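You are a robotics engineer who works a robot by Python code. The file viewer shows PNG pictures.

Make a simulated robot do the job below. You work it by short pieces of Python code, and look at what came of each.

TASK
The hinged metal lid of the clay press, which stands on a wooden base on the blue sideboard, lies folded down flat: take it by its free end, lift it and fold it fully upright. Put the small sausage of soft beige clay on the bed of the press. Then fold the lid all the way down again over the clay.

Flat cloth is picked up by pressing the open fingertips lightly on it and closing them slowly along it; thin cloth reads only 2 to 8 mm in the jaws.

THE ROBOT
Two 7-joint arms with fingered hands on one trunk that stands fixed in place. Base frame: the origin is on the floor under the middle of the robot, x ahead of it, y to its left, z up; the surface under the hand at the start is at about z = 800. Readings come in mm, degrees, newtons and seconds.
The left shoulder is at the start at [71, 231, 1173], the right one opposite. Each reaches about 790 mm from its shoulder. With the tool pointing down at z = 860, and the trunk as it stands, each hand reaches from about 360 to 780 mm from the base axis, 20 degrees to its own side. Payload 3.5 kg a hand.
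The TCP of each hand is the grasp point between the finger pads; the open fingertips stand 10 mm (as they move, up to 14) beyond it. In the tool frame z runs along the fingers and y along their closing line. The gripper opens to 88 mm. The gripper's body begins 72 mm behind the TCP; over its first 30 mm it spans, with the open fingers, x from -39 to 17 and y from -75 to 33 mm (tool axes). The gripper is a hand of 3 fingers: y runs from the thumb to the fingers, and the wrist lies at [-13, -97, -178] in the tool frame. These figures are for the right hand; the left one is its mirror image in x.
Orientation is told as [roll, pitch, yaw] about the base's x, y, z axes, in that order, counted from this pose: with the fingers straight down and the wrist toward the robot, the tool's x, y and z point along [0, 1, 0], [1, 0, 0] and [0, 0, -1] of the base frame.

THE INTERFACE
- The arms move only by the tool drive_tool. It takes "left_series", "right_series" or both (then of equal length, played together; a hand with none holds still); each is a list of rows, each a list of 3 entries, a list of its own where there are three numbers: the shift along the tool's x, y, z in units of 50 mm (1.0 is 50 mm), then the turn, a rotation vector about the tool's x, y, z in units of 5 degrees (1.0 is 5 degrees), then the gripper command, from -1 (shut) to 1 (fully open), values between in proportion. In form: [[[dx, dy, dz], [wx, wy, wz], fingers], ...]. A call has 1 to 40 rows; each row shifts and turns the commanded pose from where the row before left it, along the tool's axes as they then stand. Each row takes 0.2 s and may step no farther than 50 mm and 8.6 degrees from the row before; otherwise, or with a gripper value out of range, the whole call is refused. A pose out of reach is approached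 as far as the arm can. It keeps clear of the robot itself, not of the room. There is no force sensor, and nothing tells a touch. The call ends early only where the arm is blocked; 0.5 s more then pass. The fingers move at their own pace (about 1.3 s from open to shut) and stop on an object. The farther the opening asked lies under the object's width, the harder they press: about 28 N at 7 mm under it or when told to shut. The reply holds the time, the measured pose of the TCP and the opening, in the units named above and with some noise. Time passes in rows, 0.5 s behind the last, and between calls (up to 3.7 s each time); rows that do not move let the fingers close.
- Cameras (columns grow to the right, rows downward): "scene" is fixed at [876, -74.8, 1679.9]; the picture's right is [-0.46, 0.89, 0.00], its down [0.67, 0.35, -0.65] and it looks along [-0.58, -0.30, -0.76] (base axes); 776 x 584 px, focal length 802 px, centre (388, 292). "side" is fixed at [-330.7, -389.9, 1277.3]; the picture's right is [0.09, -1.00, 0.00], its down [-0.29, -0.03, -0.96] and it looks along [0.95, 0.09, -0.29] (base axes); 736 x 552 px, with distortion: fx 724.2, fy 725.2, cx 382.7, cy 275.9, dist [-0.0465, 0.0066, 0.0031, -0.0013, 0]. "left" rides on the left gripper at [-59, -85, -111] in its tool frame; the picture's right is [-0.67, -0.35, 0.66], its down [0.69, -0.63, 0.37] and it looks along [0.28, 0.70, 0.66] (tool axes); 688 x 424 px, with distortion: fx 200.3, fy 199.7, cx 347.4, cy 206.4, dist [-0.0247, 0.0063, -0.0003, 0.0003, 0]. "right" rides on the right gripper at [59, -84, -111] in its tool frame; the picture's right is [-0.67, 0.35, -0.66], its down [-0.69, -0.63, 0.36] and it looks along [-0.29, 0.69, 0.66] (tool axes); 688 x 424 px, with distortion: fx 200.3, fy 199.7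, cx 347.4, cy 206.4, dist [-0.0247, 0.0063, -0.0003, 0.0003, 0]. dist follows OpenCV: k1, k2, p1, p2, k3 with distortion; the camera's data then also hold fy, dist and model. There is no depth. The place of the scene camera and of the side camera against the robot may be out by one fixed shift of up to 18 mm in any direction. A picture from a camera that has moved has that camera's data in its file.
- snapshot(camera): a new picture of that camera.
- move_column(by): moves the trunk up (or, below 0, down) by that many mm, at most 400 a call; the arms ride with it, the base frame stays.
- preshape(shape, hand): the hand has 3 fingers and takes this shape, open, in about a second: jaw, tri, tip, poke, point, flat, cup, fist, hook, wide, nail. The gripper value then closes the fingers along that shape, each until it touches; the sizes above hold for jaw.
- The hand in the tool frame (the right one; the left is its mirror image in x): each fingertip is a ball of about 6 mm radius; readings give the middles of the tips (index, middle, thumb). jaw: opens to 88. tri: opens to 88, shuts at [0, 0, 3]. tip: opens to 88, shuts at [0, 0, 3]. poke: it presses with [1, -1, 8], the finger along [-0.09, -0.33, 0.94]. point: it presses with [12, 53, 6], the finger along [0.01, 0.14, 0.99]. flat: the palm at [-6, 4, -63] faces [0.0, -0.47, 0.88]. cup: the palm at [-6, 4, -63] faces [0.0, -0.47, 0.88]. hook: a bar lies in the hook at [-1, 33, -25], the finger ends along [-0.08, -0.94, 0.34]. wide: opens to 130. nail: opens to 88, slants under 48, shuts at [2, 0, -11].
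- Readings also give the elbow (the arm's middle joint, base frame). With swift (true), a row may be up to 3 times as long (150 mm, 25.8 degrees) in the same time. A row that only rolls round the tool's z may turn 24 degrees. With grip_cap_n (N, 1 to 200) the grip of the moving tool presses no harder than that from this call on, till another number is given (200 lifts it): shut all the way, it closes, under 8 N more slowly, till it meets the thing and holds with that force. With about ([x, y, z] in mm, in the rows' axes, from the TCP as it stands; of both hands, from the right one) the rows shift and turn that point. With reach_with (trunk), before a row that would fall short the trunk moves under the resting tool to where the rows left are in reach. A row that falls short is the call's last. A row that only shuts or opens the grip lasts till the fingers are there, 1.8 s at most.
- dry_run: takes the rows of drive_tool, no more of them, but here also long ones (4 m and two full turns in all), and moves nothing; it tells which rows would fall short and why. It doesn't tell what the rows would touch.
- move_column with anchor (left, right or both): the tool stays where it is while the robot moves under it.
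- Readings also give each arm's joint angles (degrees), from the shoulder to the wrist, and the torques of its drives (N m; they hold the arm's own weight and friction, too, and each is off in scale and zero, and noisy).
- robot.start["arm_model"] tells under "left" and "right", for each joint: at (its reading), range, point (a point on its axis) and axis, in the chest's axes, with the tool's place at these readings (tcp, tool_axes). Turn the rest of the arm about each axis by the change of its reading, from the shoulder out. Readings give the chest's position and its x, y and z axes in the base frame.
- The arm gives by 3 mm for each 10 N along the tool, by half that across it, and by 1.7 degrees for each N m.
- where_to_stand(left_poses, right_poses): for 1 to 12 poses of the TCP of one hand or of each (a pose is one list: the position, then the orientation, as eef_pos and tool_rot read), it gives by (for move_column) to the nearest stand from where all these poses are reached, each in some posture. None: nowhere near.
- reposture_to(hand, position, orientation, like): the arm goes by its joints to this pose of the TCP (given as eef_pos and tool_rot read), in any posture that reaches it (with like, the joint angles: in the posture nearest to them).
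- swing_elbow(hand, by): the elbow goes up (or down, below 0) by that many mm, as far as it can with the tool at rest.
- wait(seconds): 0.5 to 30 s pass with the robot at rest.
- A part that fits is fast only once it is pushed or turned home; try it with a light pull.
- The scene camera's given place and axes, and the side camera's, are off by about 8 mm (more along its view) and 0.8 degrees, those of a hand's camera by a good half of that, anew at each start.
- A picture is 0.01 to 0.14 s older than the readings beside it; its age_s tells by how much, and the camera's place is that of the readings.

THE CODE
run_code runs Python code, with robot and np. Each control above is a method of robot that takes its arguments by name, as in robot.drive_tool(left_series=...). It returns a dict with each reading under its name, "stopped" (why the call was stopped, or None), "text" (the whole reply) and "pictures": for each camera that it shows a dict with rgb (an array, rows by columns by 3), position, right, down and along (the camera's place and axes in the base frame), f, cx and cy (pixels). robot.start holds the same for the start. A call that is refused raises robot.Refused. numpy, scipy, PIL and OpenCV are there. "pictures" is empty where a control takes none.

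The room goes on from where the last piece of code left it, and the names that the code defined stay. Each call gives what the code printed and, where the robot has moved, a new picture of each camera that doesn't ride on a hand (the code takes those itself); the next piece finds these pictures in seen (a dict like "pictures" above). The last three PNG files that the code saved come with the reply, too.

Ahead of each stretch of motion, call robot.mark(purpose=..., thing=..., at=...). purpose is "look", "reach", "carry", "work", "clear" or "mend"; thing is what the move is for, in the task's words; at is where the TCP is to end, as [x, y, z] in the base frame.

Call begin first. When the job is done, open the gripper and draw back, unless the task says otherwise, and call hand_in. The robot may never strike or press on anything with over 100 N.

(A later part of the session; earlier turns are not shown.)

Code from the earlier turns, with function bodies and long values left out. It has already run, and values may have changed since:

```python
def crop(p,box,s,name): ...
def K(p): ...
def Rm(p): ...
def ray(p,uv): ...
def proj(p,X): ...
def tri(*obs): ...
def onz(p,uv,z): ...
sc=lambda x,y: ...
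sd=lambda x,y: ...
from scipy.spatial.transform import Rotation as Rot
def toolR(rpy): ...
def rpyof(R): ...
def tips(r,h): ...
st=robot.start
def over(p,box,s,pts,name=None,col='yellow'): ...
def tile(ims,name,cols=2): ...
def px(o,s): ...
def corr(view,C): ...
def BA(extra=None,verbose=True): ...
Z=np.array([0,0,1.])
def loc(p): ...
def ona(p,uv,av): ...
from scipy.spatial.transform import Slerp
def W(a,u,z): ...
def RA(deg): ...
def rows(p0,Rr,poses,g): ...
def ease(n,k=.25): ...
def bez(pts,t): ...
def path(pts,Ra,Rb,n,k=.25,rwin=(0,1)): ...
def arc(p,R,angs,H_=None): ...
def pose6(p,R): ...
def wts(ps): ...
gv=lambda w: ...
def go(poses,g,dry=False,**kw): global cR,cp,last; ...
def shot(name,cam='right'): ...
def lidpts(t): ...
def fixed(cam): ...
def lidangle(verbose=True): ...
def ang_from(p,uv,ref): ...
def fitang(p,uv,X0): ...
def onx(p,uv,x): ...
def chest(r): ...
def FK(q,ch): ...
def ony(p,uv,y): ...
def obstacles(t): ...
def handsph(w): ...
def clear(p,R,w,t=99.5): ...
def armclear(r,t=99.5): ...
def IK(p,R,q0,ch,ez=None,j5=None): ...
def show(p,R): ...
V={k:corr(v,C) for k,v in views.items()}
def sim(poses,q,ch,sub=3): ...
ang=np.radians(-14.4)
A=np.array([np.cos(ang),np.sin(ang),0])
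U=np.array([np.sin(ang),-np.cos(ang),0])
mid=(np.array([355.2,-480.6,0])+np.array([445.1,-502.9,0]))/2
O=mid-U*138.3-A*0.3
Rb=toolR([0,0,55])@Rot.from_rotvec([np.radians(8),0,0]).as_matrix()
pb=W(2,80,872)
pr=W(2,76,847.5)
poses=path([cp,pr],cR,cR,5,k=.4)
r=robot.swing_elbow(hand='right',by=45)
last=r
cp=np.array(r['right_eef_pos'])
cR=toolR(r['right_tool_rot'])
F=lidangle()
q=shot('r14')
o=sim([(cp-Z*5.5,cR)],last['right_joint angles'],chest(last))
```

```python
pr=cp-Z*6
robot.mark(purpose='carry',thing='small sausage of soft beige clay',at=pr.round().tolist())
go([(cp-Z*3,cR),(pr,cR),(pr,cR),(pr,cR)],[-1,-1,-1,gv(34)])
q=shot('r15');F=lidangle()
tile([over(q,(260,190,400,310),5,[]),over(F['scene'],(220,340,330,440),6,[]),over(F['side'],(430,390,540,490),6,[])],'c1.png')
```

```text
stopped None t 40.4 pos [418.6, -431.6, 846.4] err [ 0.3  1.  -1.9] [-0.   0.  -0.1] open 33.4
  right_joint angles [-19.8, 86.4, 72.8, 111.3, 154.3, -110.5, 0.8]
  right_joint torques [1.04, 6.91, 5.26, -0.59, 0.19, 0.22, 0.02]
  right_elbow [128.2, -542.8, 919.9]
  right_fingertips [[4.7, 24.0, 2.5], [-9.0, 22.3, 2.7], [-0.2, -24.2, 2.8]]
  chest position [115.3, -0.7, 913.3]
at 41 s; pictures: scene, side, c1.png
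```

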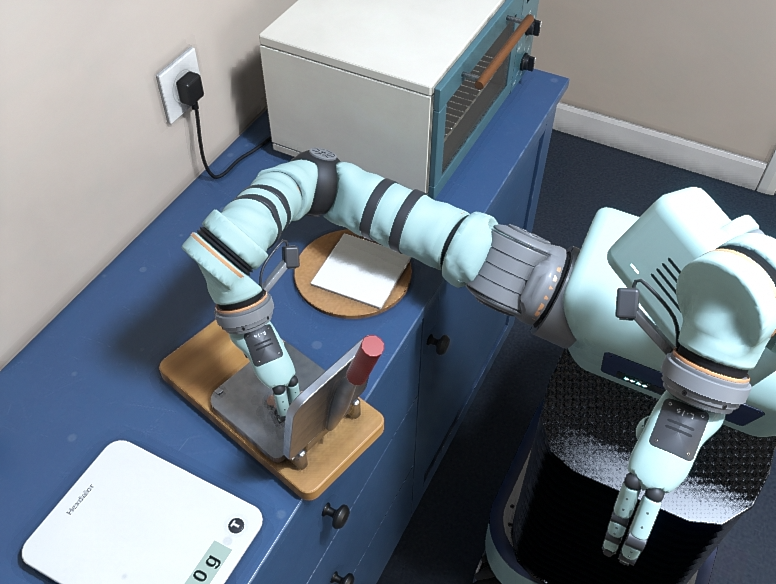

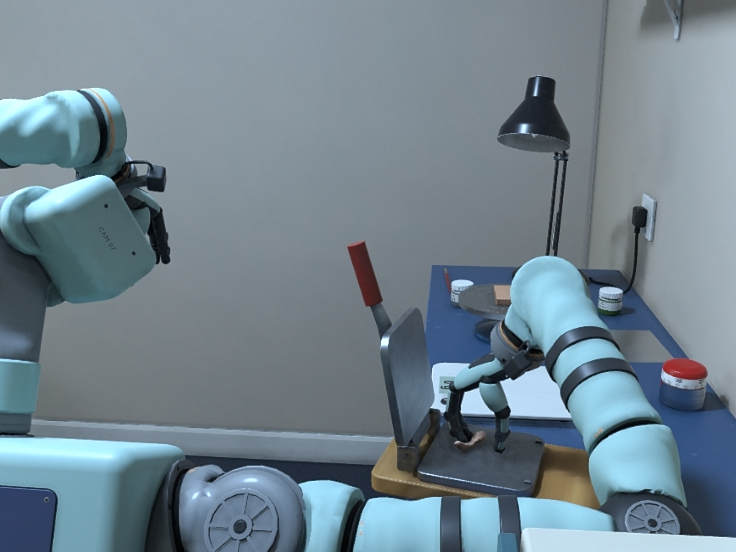

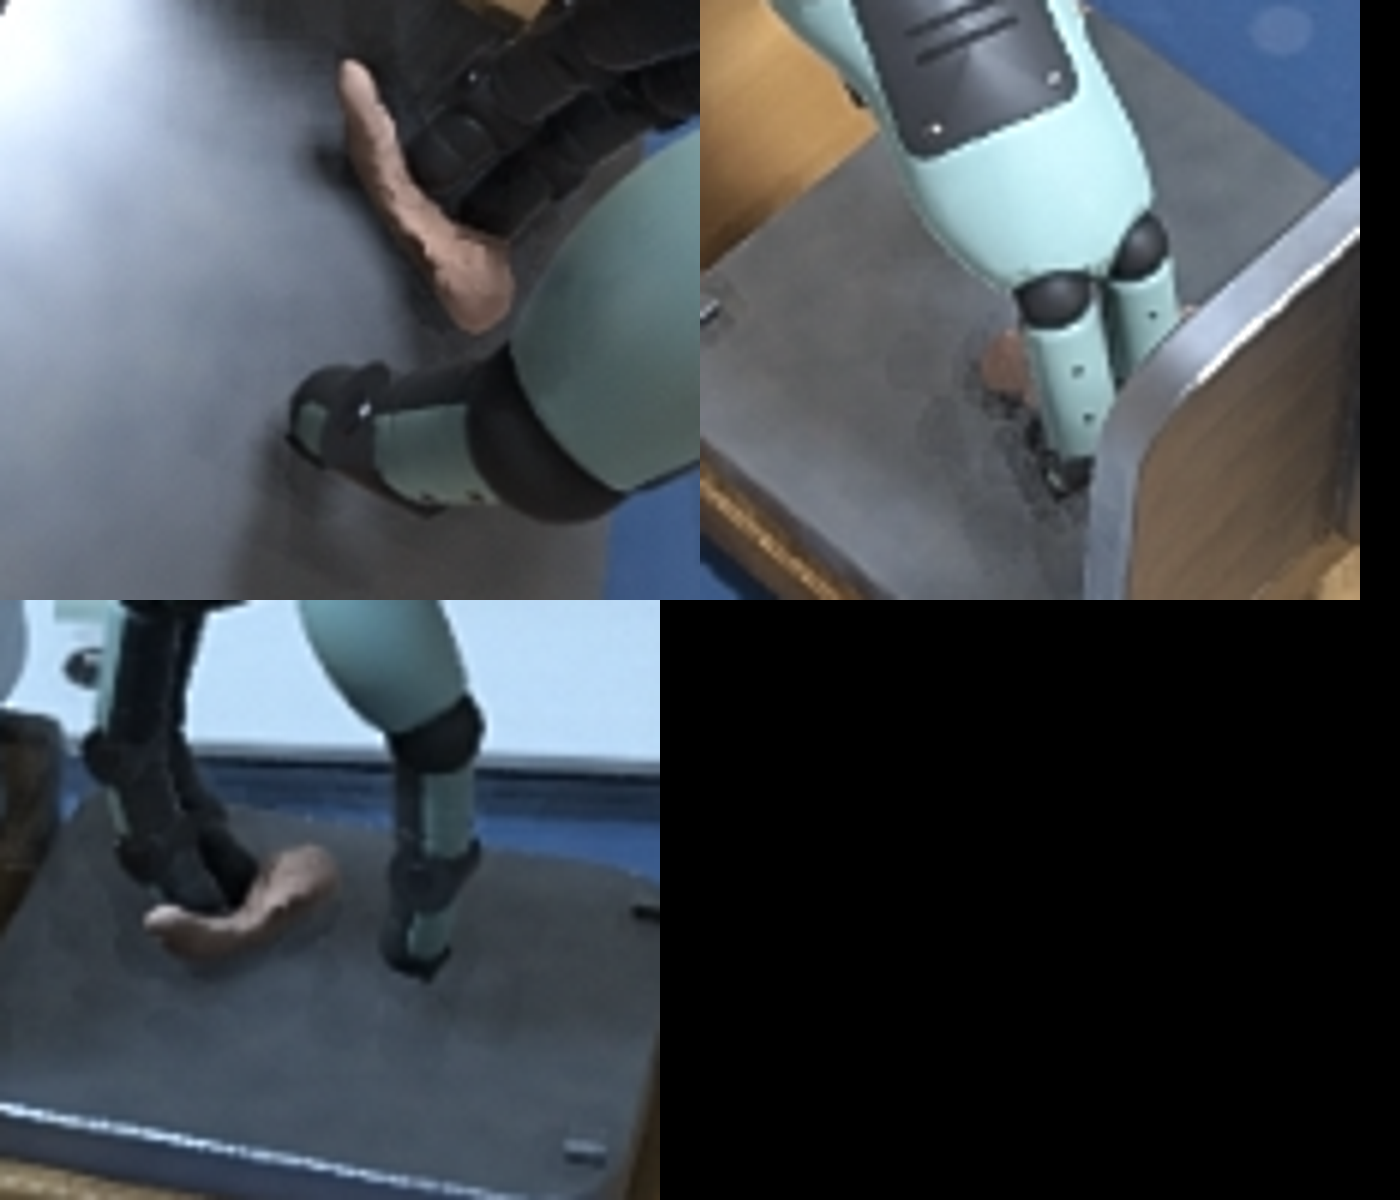

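```python
yv=cR[:,1].copy();yv[2]=0;yv/=np.linalg.norm(yv)
p0=cp.copy()
poses=[(p0+yv*2+Z*2,cR),(p0+yv*4+Z*8,cR),(p0+yv*4+Z*17,cR),(p0+yv*1+Z*27,cR),(p0-yv*2+Z*33,cR)]
print([clear(p,R,36) for p,R in poses],sim(poses,last['right_joint angles'],chest(last))[-1][1])
robot.mark(purpose='clear',thing='small sausage of soft beige clay',at=poses[-1][0].round().tolist())
go(poses,gv(34))
q=shot('r16');F=lidangle()
tile([over(q,(240,170,400,310),4,[]),over(F['scene'],(220,340,330,440),6,[]),over(F['side'],(430,390,540,490),6,[])],'c2.png')
```

```text
[(25, 3), (24, 3), (26, 3), (29, 3), (33, 3)] [ 139.43123997 -540.01929601  932.62468221]
stopped None t 42.0 pos [416.2, -432.6, 880.1] err [-1.   1.6 -1.2] [ 0.2 -0.  -0.1] open 32.6
  right_joint angles [-20.8, 89.1, 78.4, 107.8, 159.8, -116.1, 5.0]
  right_joint torques [0.92, 7.87, 5.35, -0.96, 0.2, 0.17, 0.03]
  right_elbow [136.5, -543.4, 932.3]
  right_fingertips [[4.4, 23.0, 3.9], [-9.3, 23.3, 4.2], [-0.2, -24.2, 2.8]]
  chest position [115.3, -0.8, 913.3]
at 44 s; pictures: scene, side, c2.png
```

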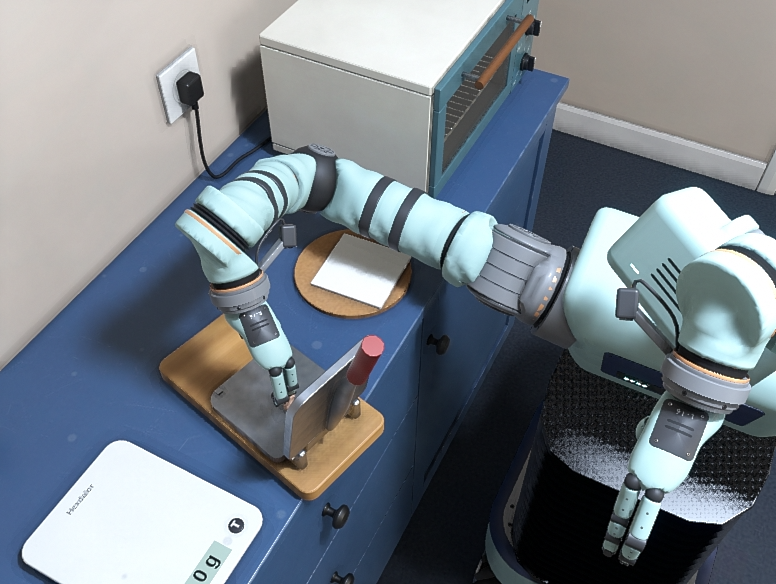

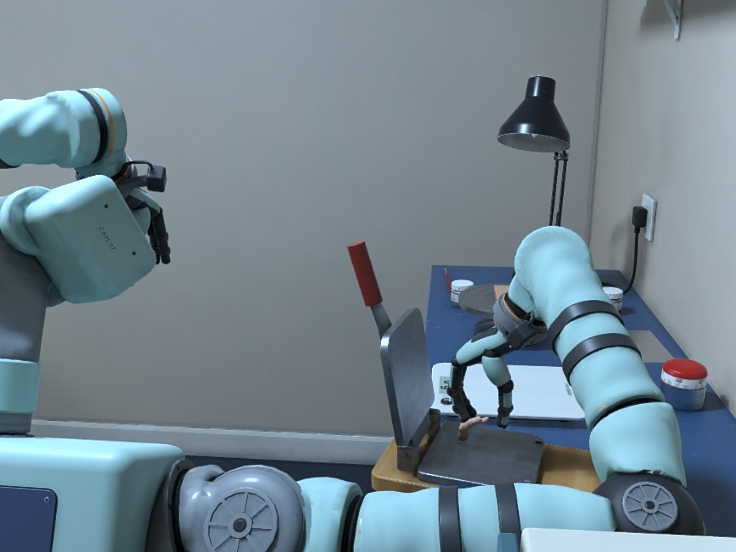

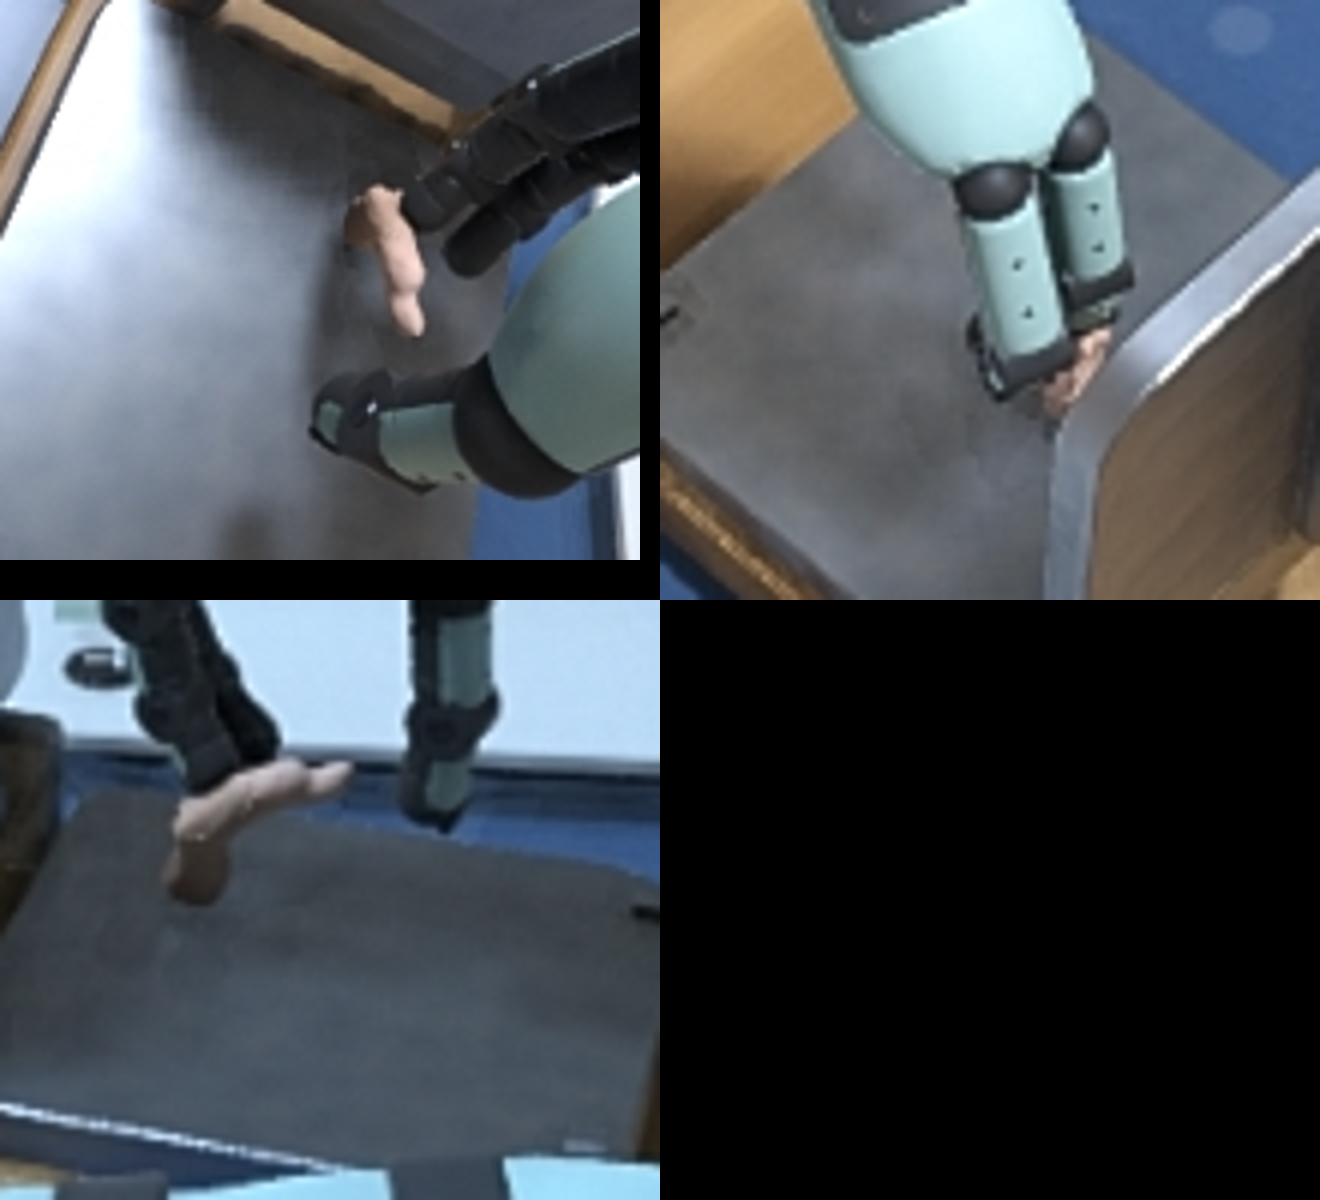

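```python
q=shot('r17');F=lidangle()
tile([over(q,(300,190,380,270),8,[]),over(F['scene'],(255,365,325,435),9,[]),over(F['side'],(440,395,520,465),8,[])],'c3.png')
```

```text
at 44 s; pictures: c3.png
```

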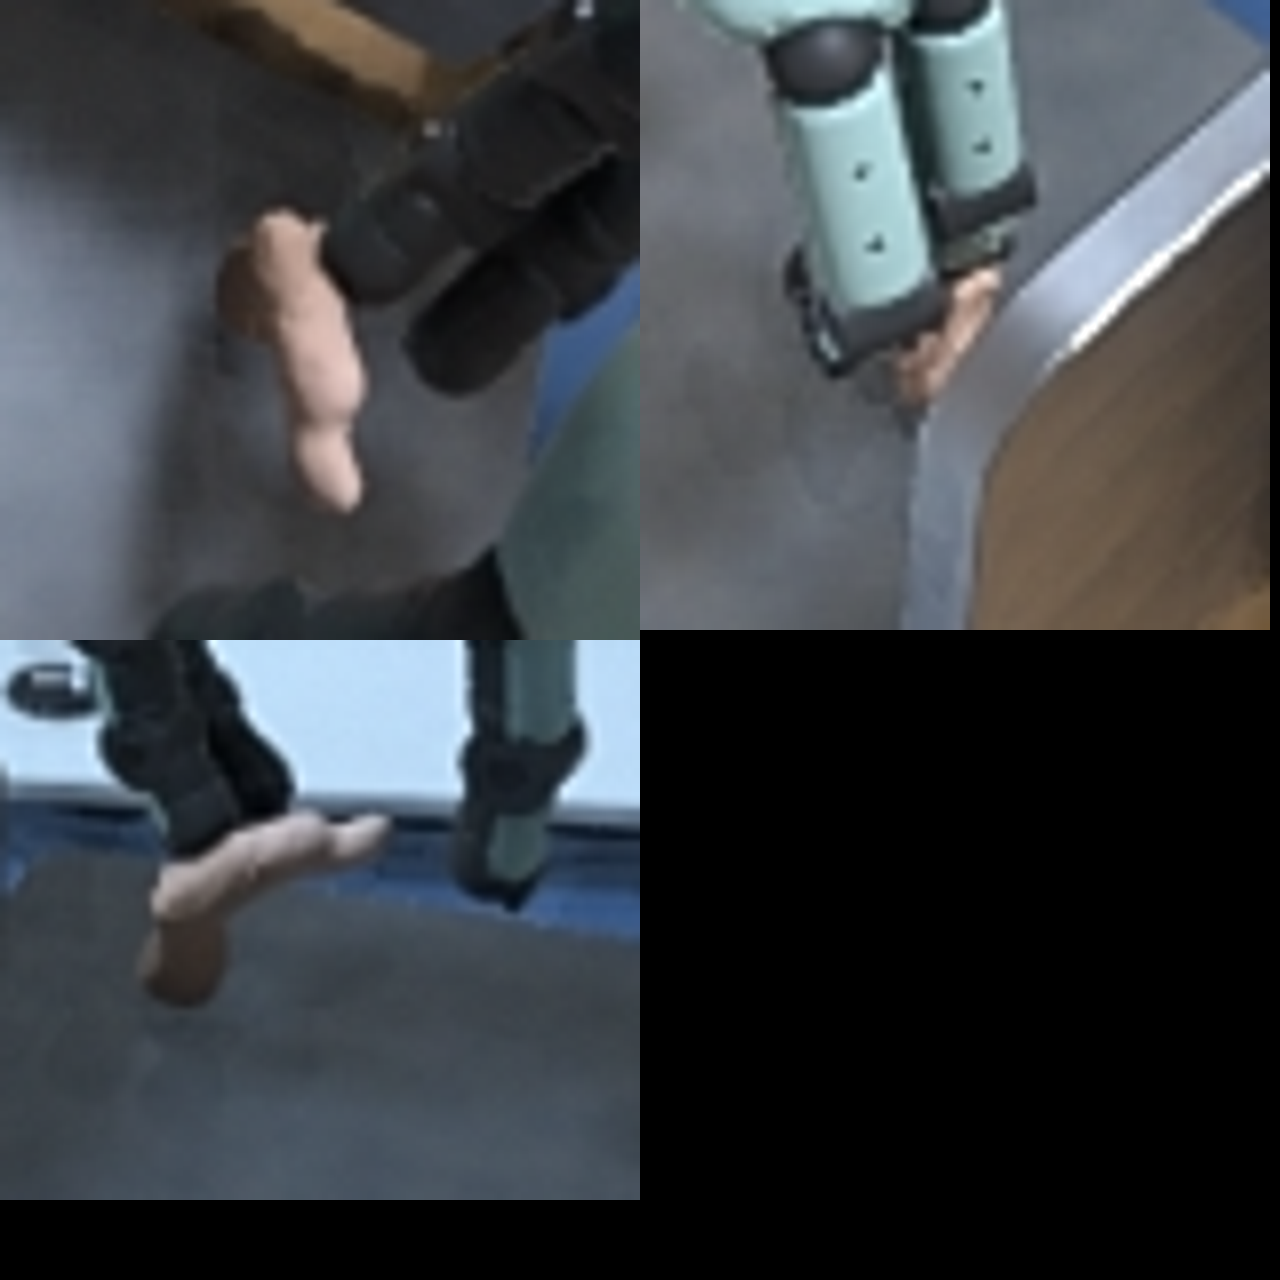

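```python
a=px((300,190),8);b=px((255,365),9);c=px((440,395),8)
def toT(x): return (toolR(last['right_tool_rot']).T@(x-last['right_eef_pos'])).round(1)
for n,o1,o2 in[('thick',(255,288),(185,965-640)),('neck',(285,240),(180,890-640)),('mid',(328,385),(298,840-640)),('thin',(340,495),(375,828-640))]:
    x=tri((q,a(*o1)),(F['side'],c(*o2)));print(n,x,loc(x[0]),toT(x[0]))
print([loc(t) for t in tips(last,'right')])
c0,Rc0=chest(last);c1,Rc1=chest(st)
sl=Slerp([0,1],Rot.from_matrix([Rc0,Rc1]))
for prof in(1,2):
    qq=np.array(last['right_joint angles']);pT,RT,_,_=FK(qq,(c0,Rc0))
    for s in np.linspace(0,1,11)[1:]:
        sb=1-(1-s)**prof
        cc=np.array([c0[0]+(c1[0]-c0[0])*sb,c0[1],c0[2]+(c1[2]-c0[2])*s])
        qq,el,n=sim([(pT,RT)],qq,(cc,sl(sb).as_matrix()))[0];print(prof,round(s,1),qq.round(),el.round(),round(n*1000,1))
```

```text
thick (array([ 428.2, -410.5,  847.3]), [0.2, 0.2]) [  7.3  52.6 847.3] [ 2.7 29.4 28.9]
neck (array([ 422. , -409.1,  863.2]), [0.3, 0.3]) [  0.9  52.8 863.2] [ 8.6 24.8 13.5]
mid (array([ 421.6, -426.3,  872.2]), [0.0, 0.0]) [  4.8  69.6 872.2] [-0.9  9.3  6.6]
thin (array([ 421.2, -437.6,  874.9]), [0.2, 0.2]) [  7.2  80.6 874.9] [-7.  -0.5  5.3]
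[array([  4.7,  54.7, 873. ]), array([ 17.7,  59.2, 872.6]), array([ -7.1,  99.9, 880.8])]
1 0.1 [ -20.   89.   71.  109.  155. -111.    1.] [ 129. -541.  951.] 0.6
1 0.2 [ -20.   89.   64.  109.  151. -105.   -4.] [ 121. -541.  971.] 0.8
1 0.3 [ -19.   89.   57.  109.  146. -100.   -8.] [ 113. -541.  993.] 0.9
1 0.4 [-18.  90.  49. 109. 143. -94. -12.] [ 108. -541. 1016.] 1.1
1 0.5 [-17.  91.  41. 108. 140. -88. -17.] [ 104. -541. 1042.] 1.3
1 0.6 [-15.  93.  32. 107. 137. -81. -21.] [ 102. -541. 1069.] 0.0
1 0.7 [-10.  95.  20. 106. 136. -74. -26.] [ 103. -540. 1099.] 0.0
1 0.8 [ -1.  96.   4. 104. 134. -70. -29.] [ 105. -539. 1119.] 0.0
1 0.9 [  8.  91.  -6. 102. 129. -71. -28.] [ 105. -539. 1118.] 0.0
1 1.0 [ 12.  86. -13.  99. 125. -72. -28.] [ 104. -537. 1116.] 0.0
2 0.1 [ -20.   90.   69.  107.  154. -109.   -1.] [ 126. -540.  957.] 0.0
2 0.2 [ -20.   92.   59.  107.  150. -102.   -7.] [ 116. -540.  985.] 0.2
2 0.3 [-20.  94.  50. 106. 146. -94. -13.] [ 108. -539. 1015.] 1.4
2 0.4 [-20.  97.  41. 105. 144. -86. -19.] [ 102. -538. 1047.] 0.0
2 0.5 [-19. 101.  31. 103. 143. -78. -25.] [ 101. -534. 1085.] 0.1
2 0.6 [-19. 107.  21. 102. 146. -67. -34.] [ 106. -527. 1131.] 0.0
2 0.7 [-27. 117.  15. 100. 155. -54. -49.] [ 124. -510. 1190.] 0.0
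2 0.8 [-39. 122.  19.  98. 163. -47. -59.] [ 141. -498. 1223.] 0.0
2 0.9 [-54. 124.  30.  96. 163. -44. -62.] [ 149. -498. 1236.] 0.1
2 1.0 [-64. 125.  36.  94. 163. -41. -66.] [ 157. -497. 1250.] 2.2
at 44 s; pictures: none, as the robot has not moved
```

```python
robot.mark(purpose='mend',thing='small sausage of soft beige clay',at=[416,-433,880])
r=robot.move_column(by=200,anchor='right');last=r;print(r['text'])
cp=np.array(r['right_eef_pos']);cR=toolR(r['right_tool_rot'])
q=shot('r18');F=lidangle()
tile([over(q,(240,170,400,310),4,[]),over(F['scene'],(220,340,330,440),6,[]),over(F['side'],(430,390,540,490),6,[])],'c1.png')
```

```text
t: 46.1
left_eef_pos: [467.7, -21.7, 1157.9]
left_tool_rot: [0.2, 0.2, 0.1]
left_opening: 87.6
left_shape: jaw
left_fingertips: [[-5.4, 48.9, 2.1], [9.2, 50.4, 3.1], [0.2, -49.6, 1.3]]
left_joint angles: [149.0, 45.7, -86.7, 96.3, 133.0, -103.7, 114.3]
left_joint torques: [11.22, 3.69, 5.2, -3.08, -0.32, -0.19, 0.01]
left_elbow: [301.5, 272.6, 1308.0]
right_eef_pos: [416.3, -433.8, 879.6]
right_tool_rot: [-0.1, 8.3, 55.3]
right_opening: 32.6
right_shape: jaw
right_fingertips: [[4.4, 23.0, 3.9], [-9.3, 23.3, 4.2], [-0.2, -24.2, 2.8]]
right_joint angles: [-16.5, 97.2, 26.1, 105.7, 138.1, -74.3, -26.5]
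right_joint torques: [3.61, 9.08, 6.36, -0.27, 0.14, 0.18, 0.05]
right_elbow: [99.4, -537.1, 1102.5]
right hand out of reach, approached as far as the arm can: row 1
trunk travel left (down, up): [-151.0, 304.0]
chest position: [47.6, -2.6, 1065.1]
chest axes: [[0.9691, 0.0005, -0.2468], [0.0, 1.0, 0.0018], [0.2468, -0.0018, 0.9691]]
at 46 s; pictures: scene, side, c1.png
```

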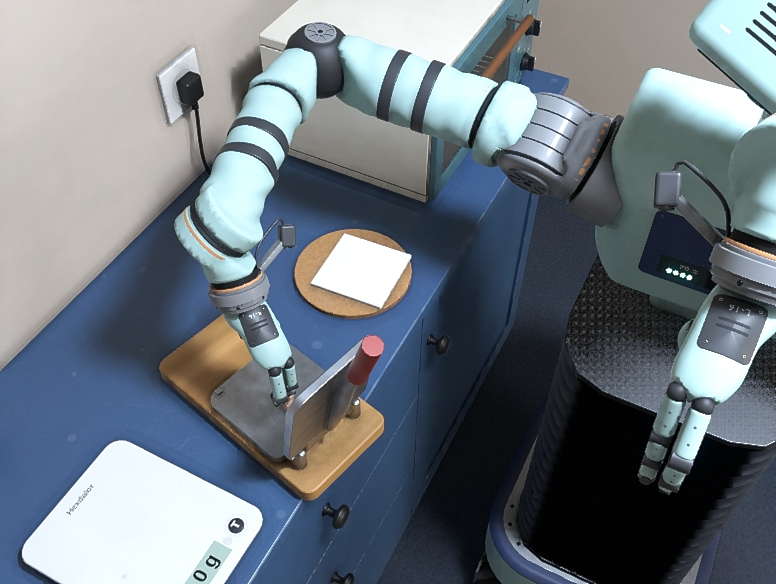

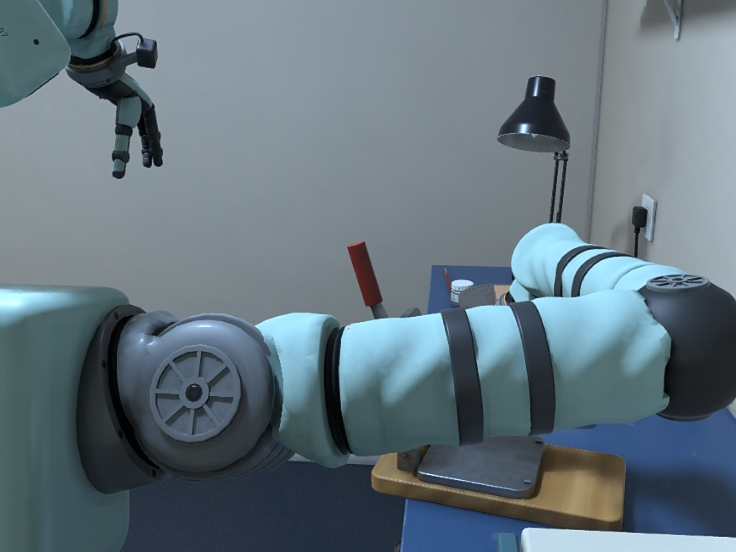

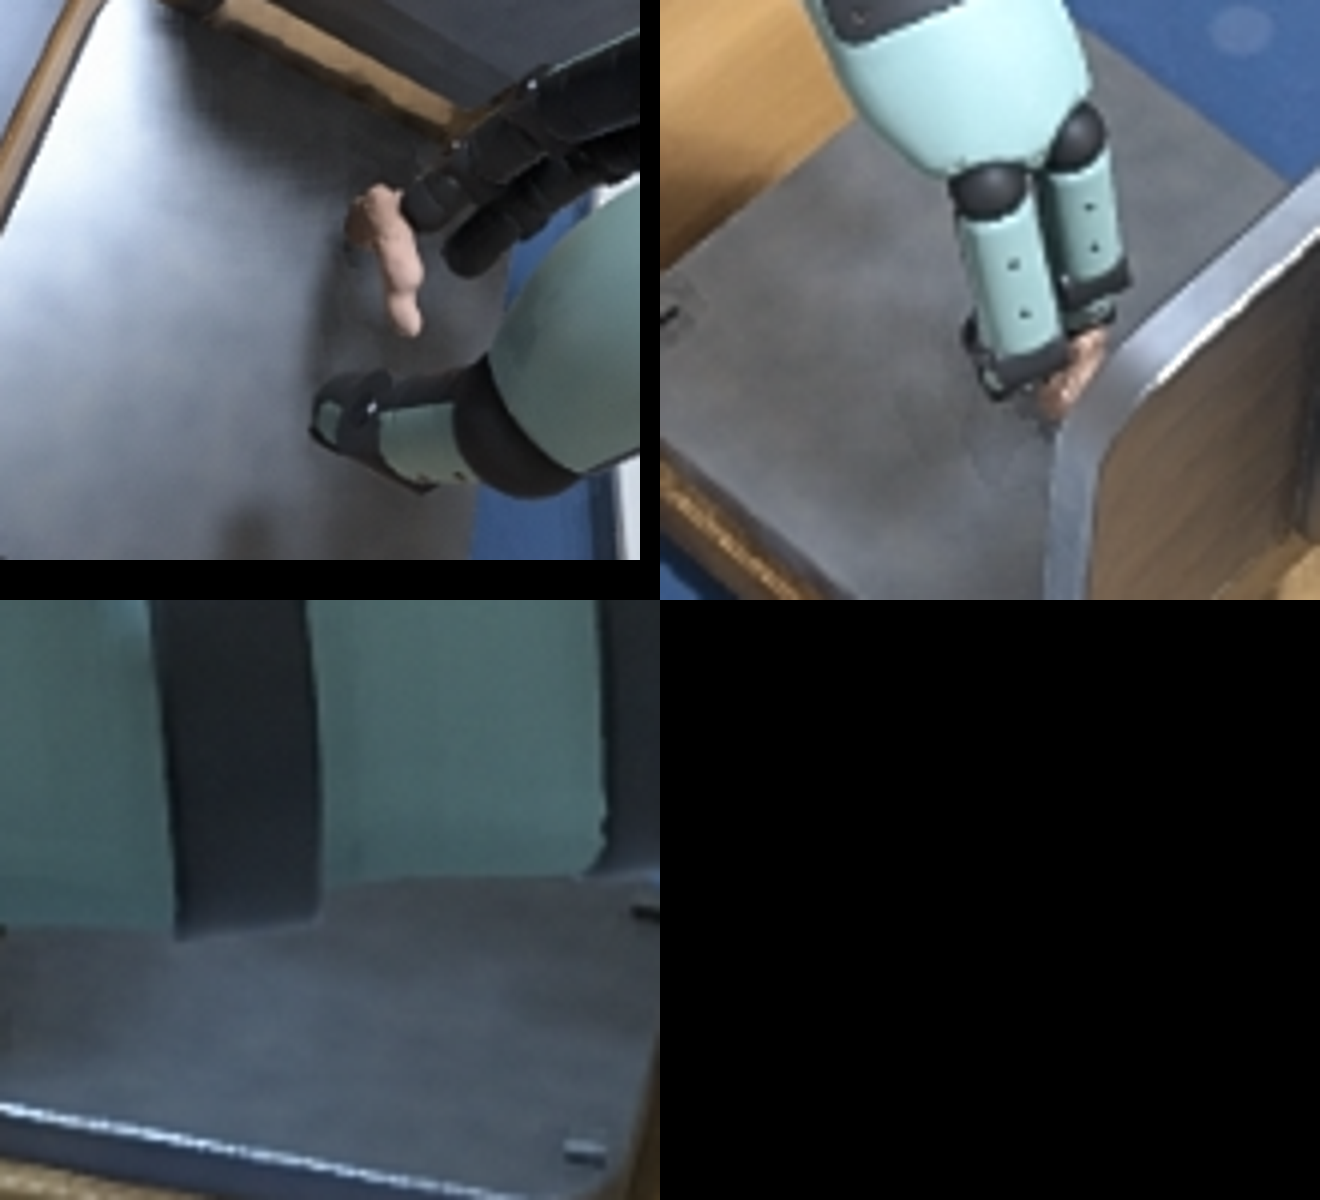

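```python
def Rpitch(pit,yaw=55): return toolR([0,0,yaw])@Rot.from_rotvec([np.radians(pit),0,0]).as_matrix()
ti=np.array(last['right_fingertips'][0])
way=[((6,59,871.5),7.5),((8,66,868),6.5),((7,69,863),5.5),((3.5,69.5,857),4.5),((-1,69.5,852),3.5),((-4,69.5,848.5),3),((-5,69.5,847.3),3)]
poses=[(W(*w)-Rpitch(p)@ti,Rpitch(p)) for w,p in way]
o=sim(poses,last['right_joint angles'],chest(last));print(o[-1][0].round(),o[-1][1].round(),clear(*poses[-1],34))
r=go(poses,gv(34),dry=True)
if 'every row' in r['text']:
    robot.mark(purpose='mend',thing='small sausage of soft beige clay',at=poses[-1][0].round().tolist())
    go(poses,gv(34)); print([loc(t) for t in tips(last,'right')])
    q=shot('r19');F=lidangle()
    tile([over(q,(290,180,400,290),6,[]),over(F['scene'],(230,345,330,435),7,[]),over(F['side'],(430,400,540,490),6,[])],'c2.png')
```

```text
[-18.  89.  26. 105. 137. -73. -33.] [  77. -544. 1061.] (46, 3)
every row is in reach
right fingertips at the last pose, as now bent (base frame): [[412.0, -423.0, 848.0], [424.0, -431.0, 848.0], [389.0, -465.0, 852.0]]
stopped None t 48.0 pos [403.0, -444.9, 853.4] err [0.3 0.1 1. ] [ 0.1  0.1 -0.1] open 32.6
  right_joint angles [-18.7, 88.3, 27.6, 106.0, 136.2, -73.9, -31.7]
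  right_joint torques [2.49, 9.18, 6.21, 0.49, 0.18, 0.14, 0.08]
  right_elbow [71.3, -543.0, 1061.4]
  right_fingertips [[4.4, 23.0, 3.9], [-9.3, 23.3, 4.2], [-0.2, -24.2, 2.8]]
  chest position [47.2, -2.4, 1065.1]
[array([ -4.7,  69.4, 848.3]), array([  8.2,  73.9, 848. ]), array([-17. , 115. , 851.9])]
at 48 s; pictures: scene, side, c2.png
```

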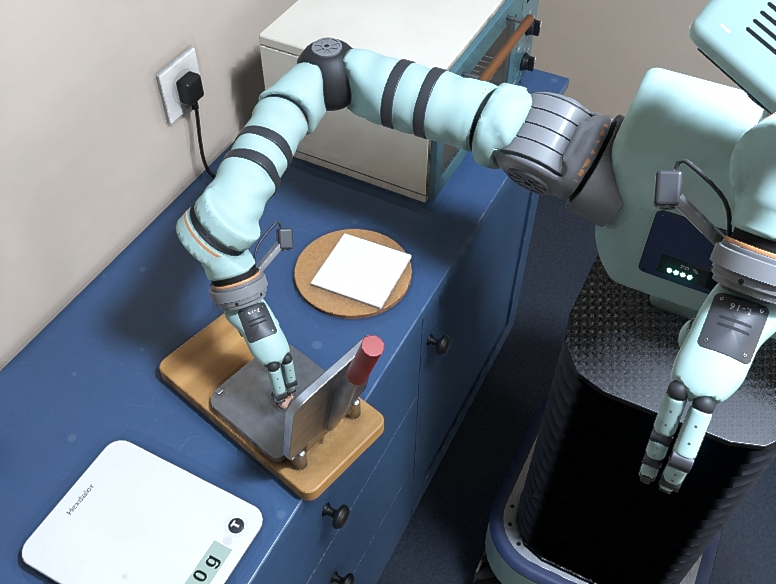

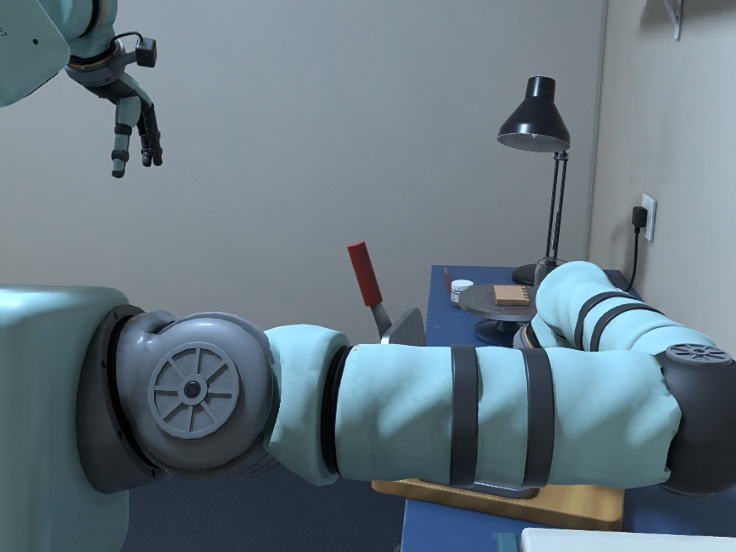

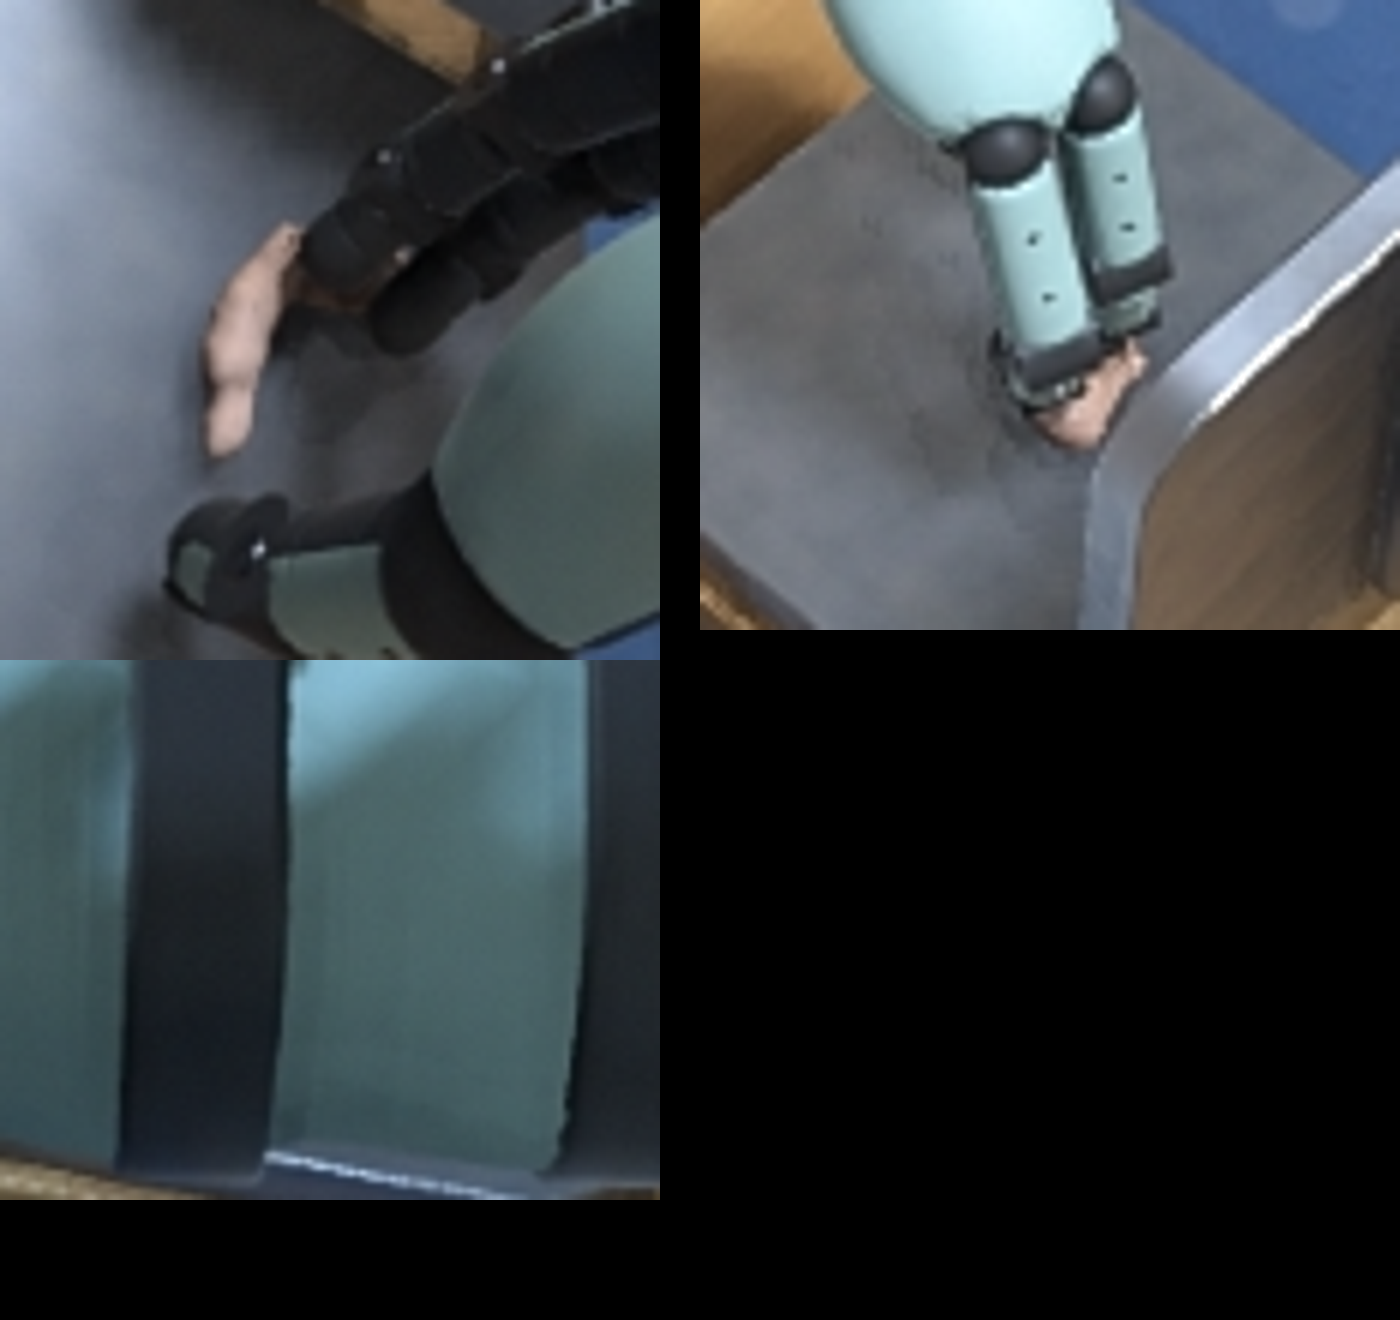

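```python
a=px((290,180),6);b=px((230,345),7)
for n,uv in[('neck',(283,250)),('m1',(250,305)),('m2',(236,355)),('thin',(228,420)),('end',(222,452))]:
    print(n,[loc(onz(q,a(*uv),z)) for z in(836,839,842)],toT(onz(q,a(*uv),837)))
print('neck',loc(tri((q,a(287,238)),(F['scene'],b(1133-700,358)))[0]),'thick',loc(onz(F['scene'],b(1078-700,420),838)))
print(proj(q,tips(last,'right')),a(338,252))
print('oven',onx(F['scene'],(432,95),-13), [onz(V['scene'],uv,799) for uv in[(273,150),(428,203)]],[onz(V['scene'],uv,z) for z in(1011,1020) for uv in[(262,35),(432,92)]])
def oven_d(p): return round(float(np.hypot(max(p[0]+8,0),max(p[2]-1018,0))))
Ti=tips(last,'right')[0]
for yaw in(55,62):
  ps=[]
  for pit in(3,0,-4,-8,-12,-16):
    R=Rpitch(pit,yaw);ps.append((Ti-R@np.array([4.5,12,3.9]),R))
  for x in sim(ps,last['right_joint angles'],chest(last)):print(yaw,x[0].round(),x[1].round(),oven_d(x[1]))
```

```text
neck [array([ -5.7,  66.9, 836. ]), array([ -7.6,  68.6, 839. ]), array([ -9.6,  70.4, 842. ])] [ 6.6 24.7 15.1]
m1 [array([ -9.6,  77.5, 836. ]), array([-11.5,  79. , 839. ]), array([-13.3,  80.5, 842. ])] [ 6.6 13.6 15.7]
m2 [array([-10.4,  85.6, 836. ]), array([-12.2,  86.9, 839. ]), array([-14. ,  88.2, 842. ])] [ 4.4  5.8 16.1]
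thin [array([ -9.8,  94.9, 836. ]), array([-11.6,  96. , 839. ]), array([-13.4,  97.2, 842. ])] [ 0.5 -2.6 16.6]
end [array([ -9.7,  99.4, 836. ]), array([-11.5, 100.4, 839. ]), array([-13.5, 101.4, 842. ])] [-1.1 -6.8 16.8]
neck [ -7.5  65.  837.8] thick [  7.1  61.9 838. ]
[[345.76122027 220.27543793]
 [356.10037183 230.57029593]
 [326.77055484 270.03208263]] (345.8333333333333, 221.5)
oven [ -13.  -434.8 1007.5] [array([ -15. , -720.9,  799. ]), array([ -19.6, -433.2,  799. ])] [array([ -24.5, -721.4, 1011. ]), array([ -14.7, -435.8, 1011. ]), array([ -12.7, -712.5, 1020. ]), array([  -3. , -430.8, 1020. ])]
55 [-16.  90.  23. 106. 136. -71. -32.] [  85. -543. 1065.] 105
55 [-16.  87.  24. 105. 137. -72. -34.] [  78. -544. 1053.] 93
55 [-15.  84.  25. 105. 139. -72. -37.] [  70. -543. 1038.] 81
55 [-15.  81.  26. 104. 141. -73. -40.] [  63. -541. 1023.] 71
55 [-14.  78.  26. 103. 143. -73. -42.] [  57. -539. 1008.] 65
55 [-14.  75.  27. 102. 145. -74. -45.] [  52. -535.  993.] 60
62 [-11.  91.  18. 103. 141. -75. -39.] [  96. -543. 1067.] 115
62 [-11.  89.  19. 102. 143. -76. -41.] [  91. -543. 1056.] 106
62 [-11.  86.  20. 101. 145. -77. -43.] [  84. -543. 1042.] 95
62 [-11.  83.  21. 100. 147. -78. -46.] [  78. -542. 1028.] 87
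62 [-10.  80.  21.  99. 149. -79. -48.] [  73. -540. 1014.] 81
62 [-10.  77.  22.  97. 152. -80. -50.] [  69. -538. 1001.] 77
at 48 s; pictures: none, as the robot has not moved
```

```python
r=robot.swing_elbow(hand='right',by=70);last=r
print({k:r.get(k) for k in['stopped','right_eef_pos','right_tool_rot','right_elbow','right_joint angles']})
def tipI(w): return np.array([4.6,w/2+6.3,3.8])
def tipT(w): return np.array([-.2,-w/2-7,2.7])
Ti=cp+cR@np.array([4.4,23,3.9])
ws=[29,23,17,12,9,9];pits=[2,1,0,-1,-2,-2];yws=[54,53,52,51,50,50]
poses=[(Ti+Z*1.0-Rpitch(p,y)@tipI(w),Rpitch(p,y)) for w,p,y in zip(ws,pits,yws)]
Tt=poses[-1][0]+poses[-1][1]@tipT(9);print('thumb',loc(Tt))
nxt=[(Ti-Rpitch(-11,50)@tipI(9),Rpitch(-11,50))]
for x in sim(poses+nxt,last['right_joint angles'],chest(last))[-2:]:print(x[0].round(),x[1].round(),oven_d(x[1]))
r=go(poses+nxt,gv(9),dry=True)
if 'every row' in r['text'] and oven_d(x[1])>85:
    go(poses,[gv(w) for w in[24,18,13,9,9,9]],grip_cap_n=10); print([loc(t) for t in tips(last,'right')])
    q=shot('r20');F=lidangle()
    T=tips(last,'right');pp=[np.array([T[2][0],T[2][1],z]) for z in(837,841)]
    tile([over(q,(290,190,380,280),8,pp),over(F['scene'],(230,345,330,435),7,pp),over(F['side'],(430,400,540,490),6,pp)],'c3.png')
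```

```text
{'stopped': None, 'right_eef_pos': [403.1, -444.7, 853.5], 'right_tool_rot': [0.1, 3.0, 55.0], 'right_elbow': [88.4, -534.0, 1131.7], 'right_joint angles': [-49.6, 100.8, 45.1, 104.0, 147.2, -58.1, -47.5]}
thumb [-10.3  91.7 848.6]
[-49. 100.  42. 105. 149. -50. -50.] [  84. -535. 1129.] 144
[-43.  95.  35. 104. 159. -49. -63.] [  68. -539. 1111.] 120
every row is in reach
right fingertips at the last pose, as now bent (base frame): [[420.0, -414.0, 851.0], [431.0, -423.0, 851.0], [394.0, -453.0, 843.0]]
stopped None t 50.6 pos [408.8, -433.7, 853.1] err [0.2 1.4 1.4] [ 0.2  0.2 -0.1] open 8.4
  right_joint angles [-43.5, 98.1, 39.0, 106.1, 146.3, -52.3, -46.5]
  right_joint torques [2.84, 5.4, 5.83, -0.55, 0.22, 0.18, 0.02]
  right_elbow [79.2, -536.3, 1122.0]
  right_fingertips [[4.6, 11.4, 3.2], [-9.2, 9.3, 3.1], [-0.3, -11.3, 2.9]]
  chest position [45.9, -1.6, 1068.7]
[array([ -4.9,  67.6, 850.3]), array([  6.6,  75.4, 850.3]), array([-10.4,  90.1, 849.8])]
at 51 s; pictures: scene, side, c3.png
```

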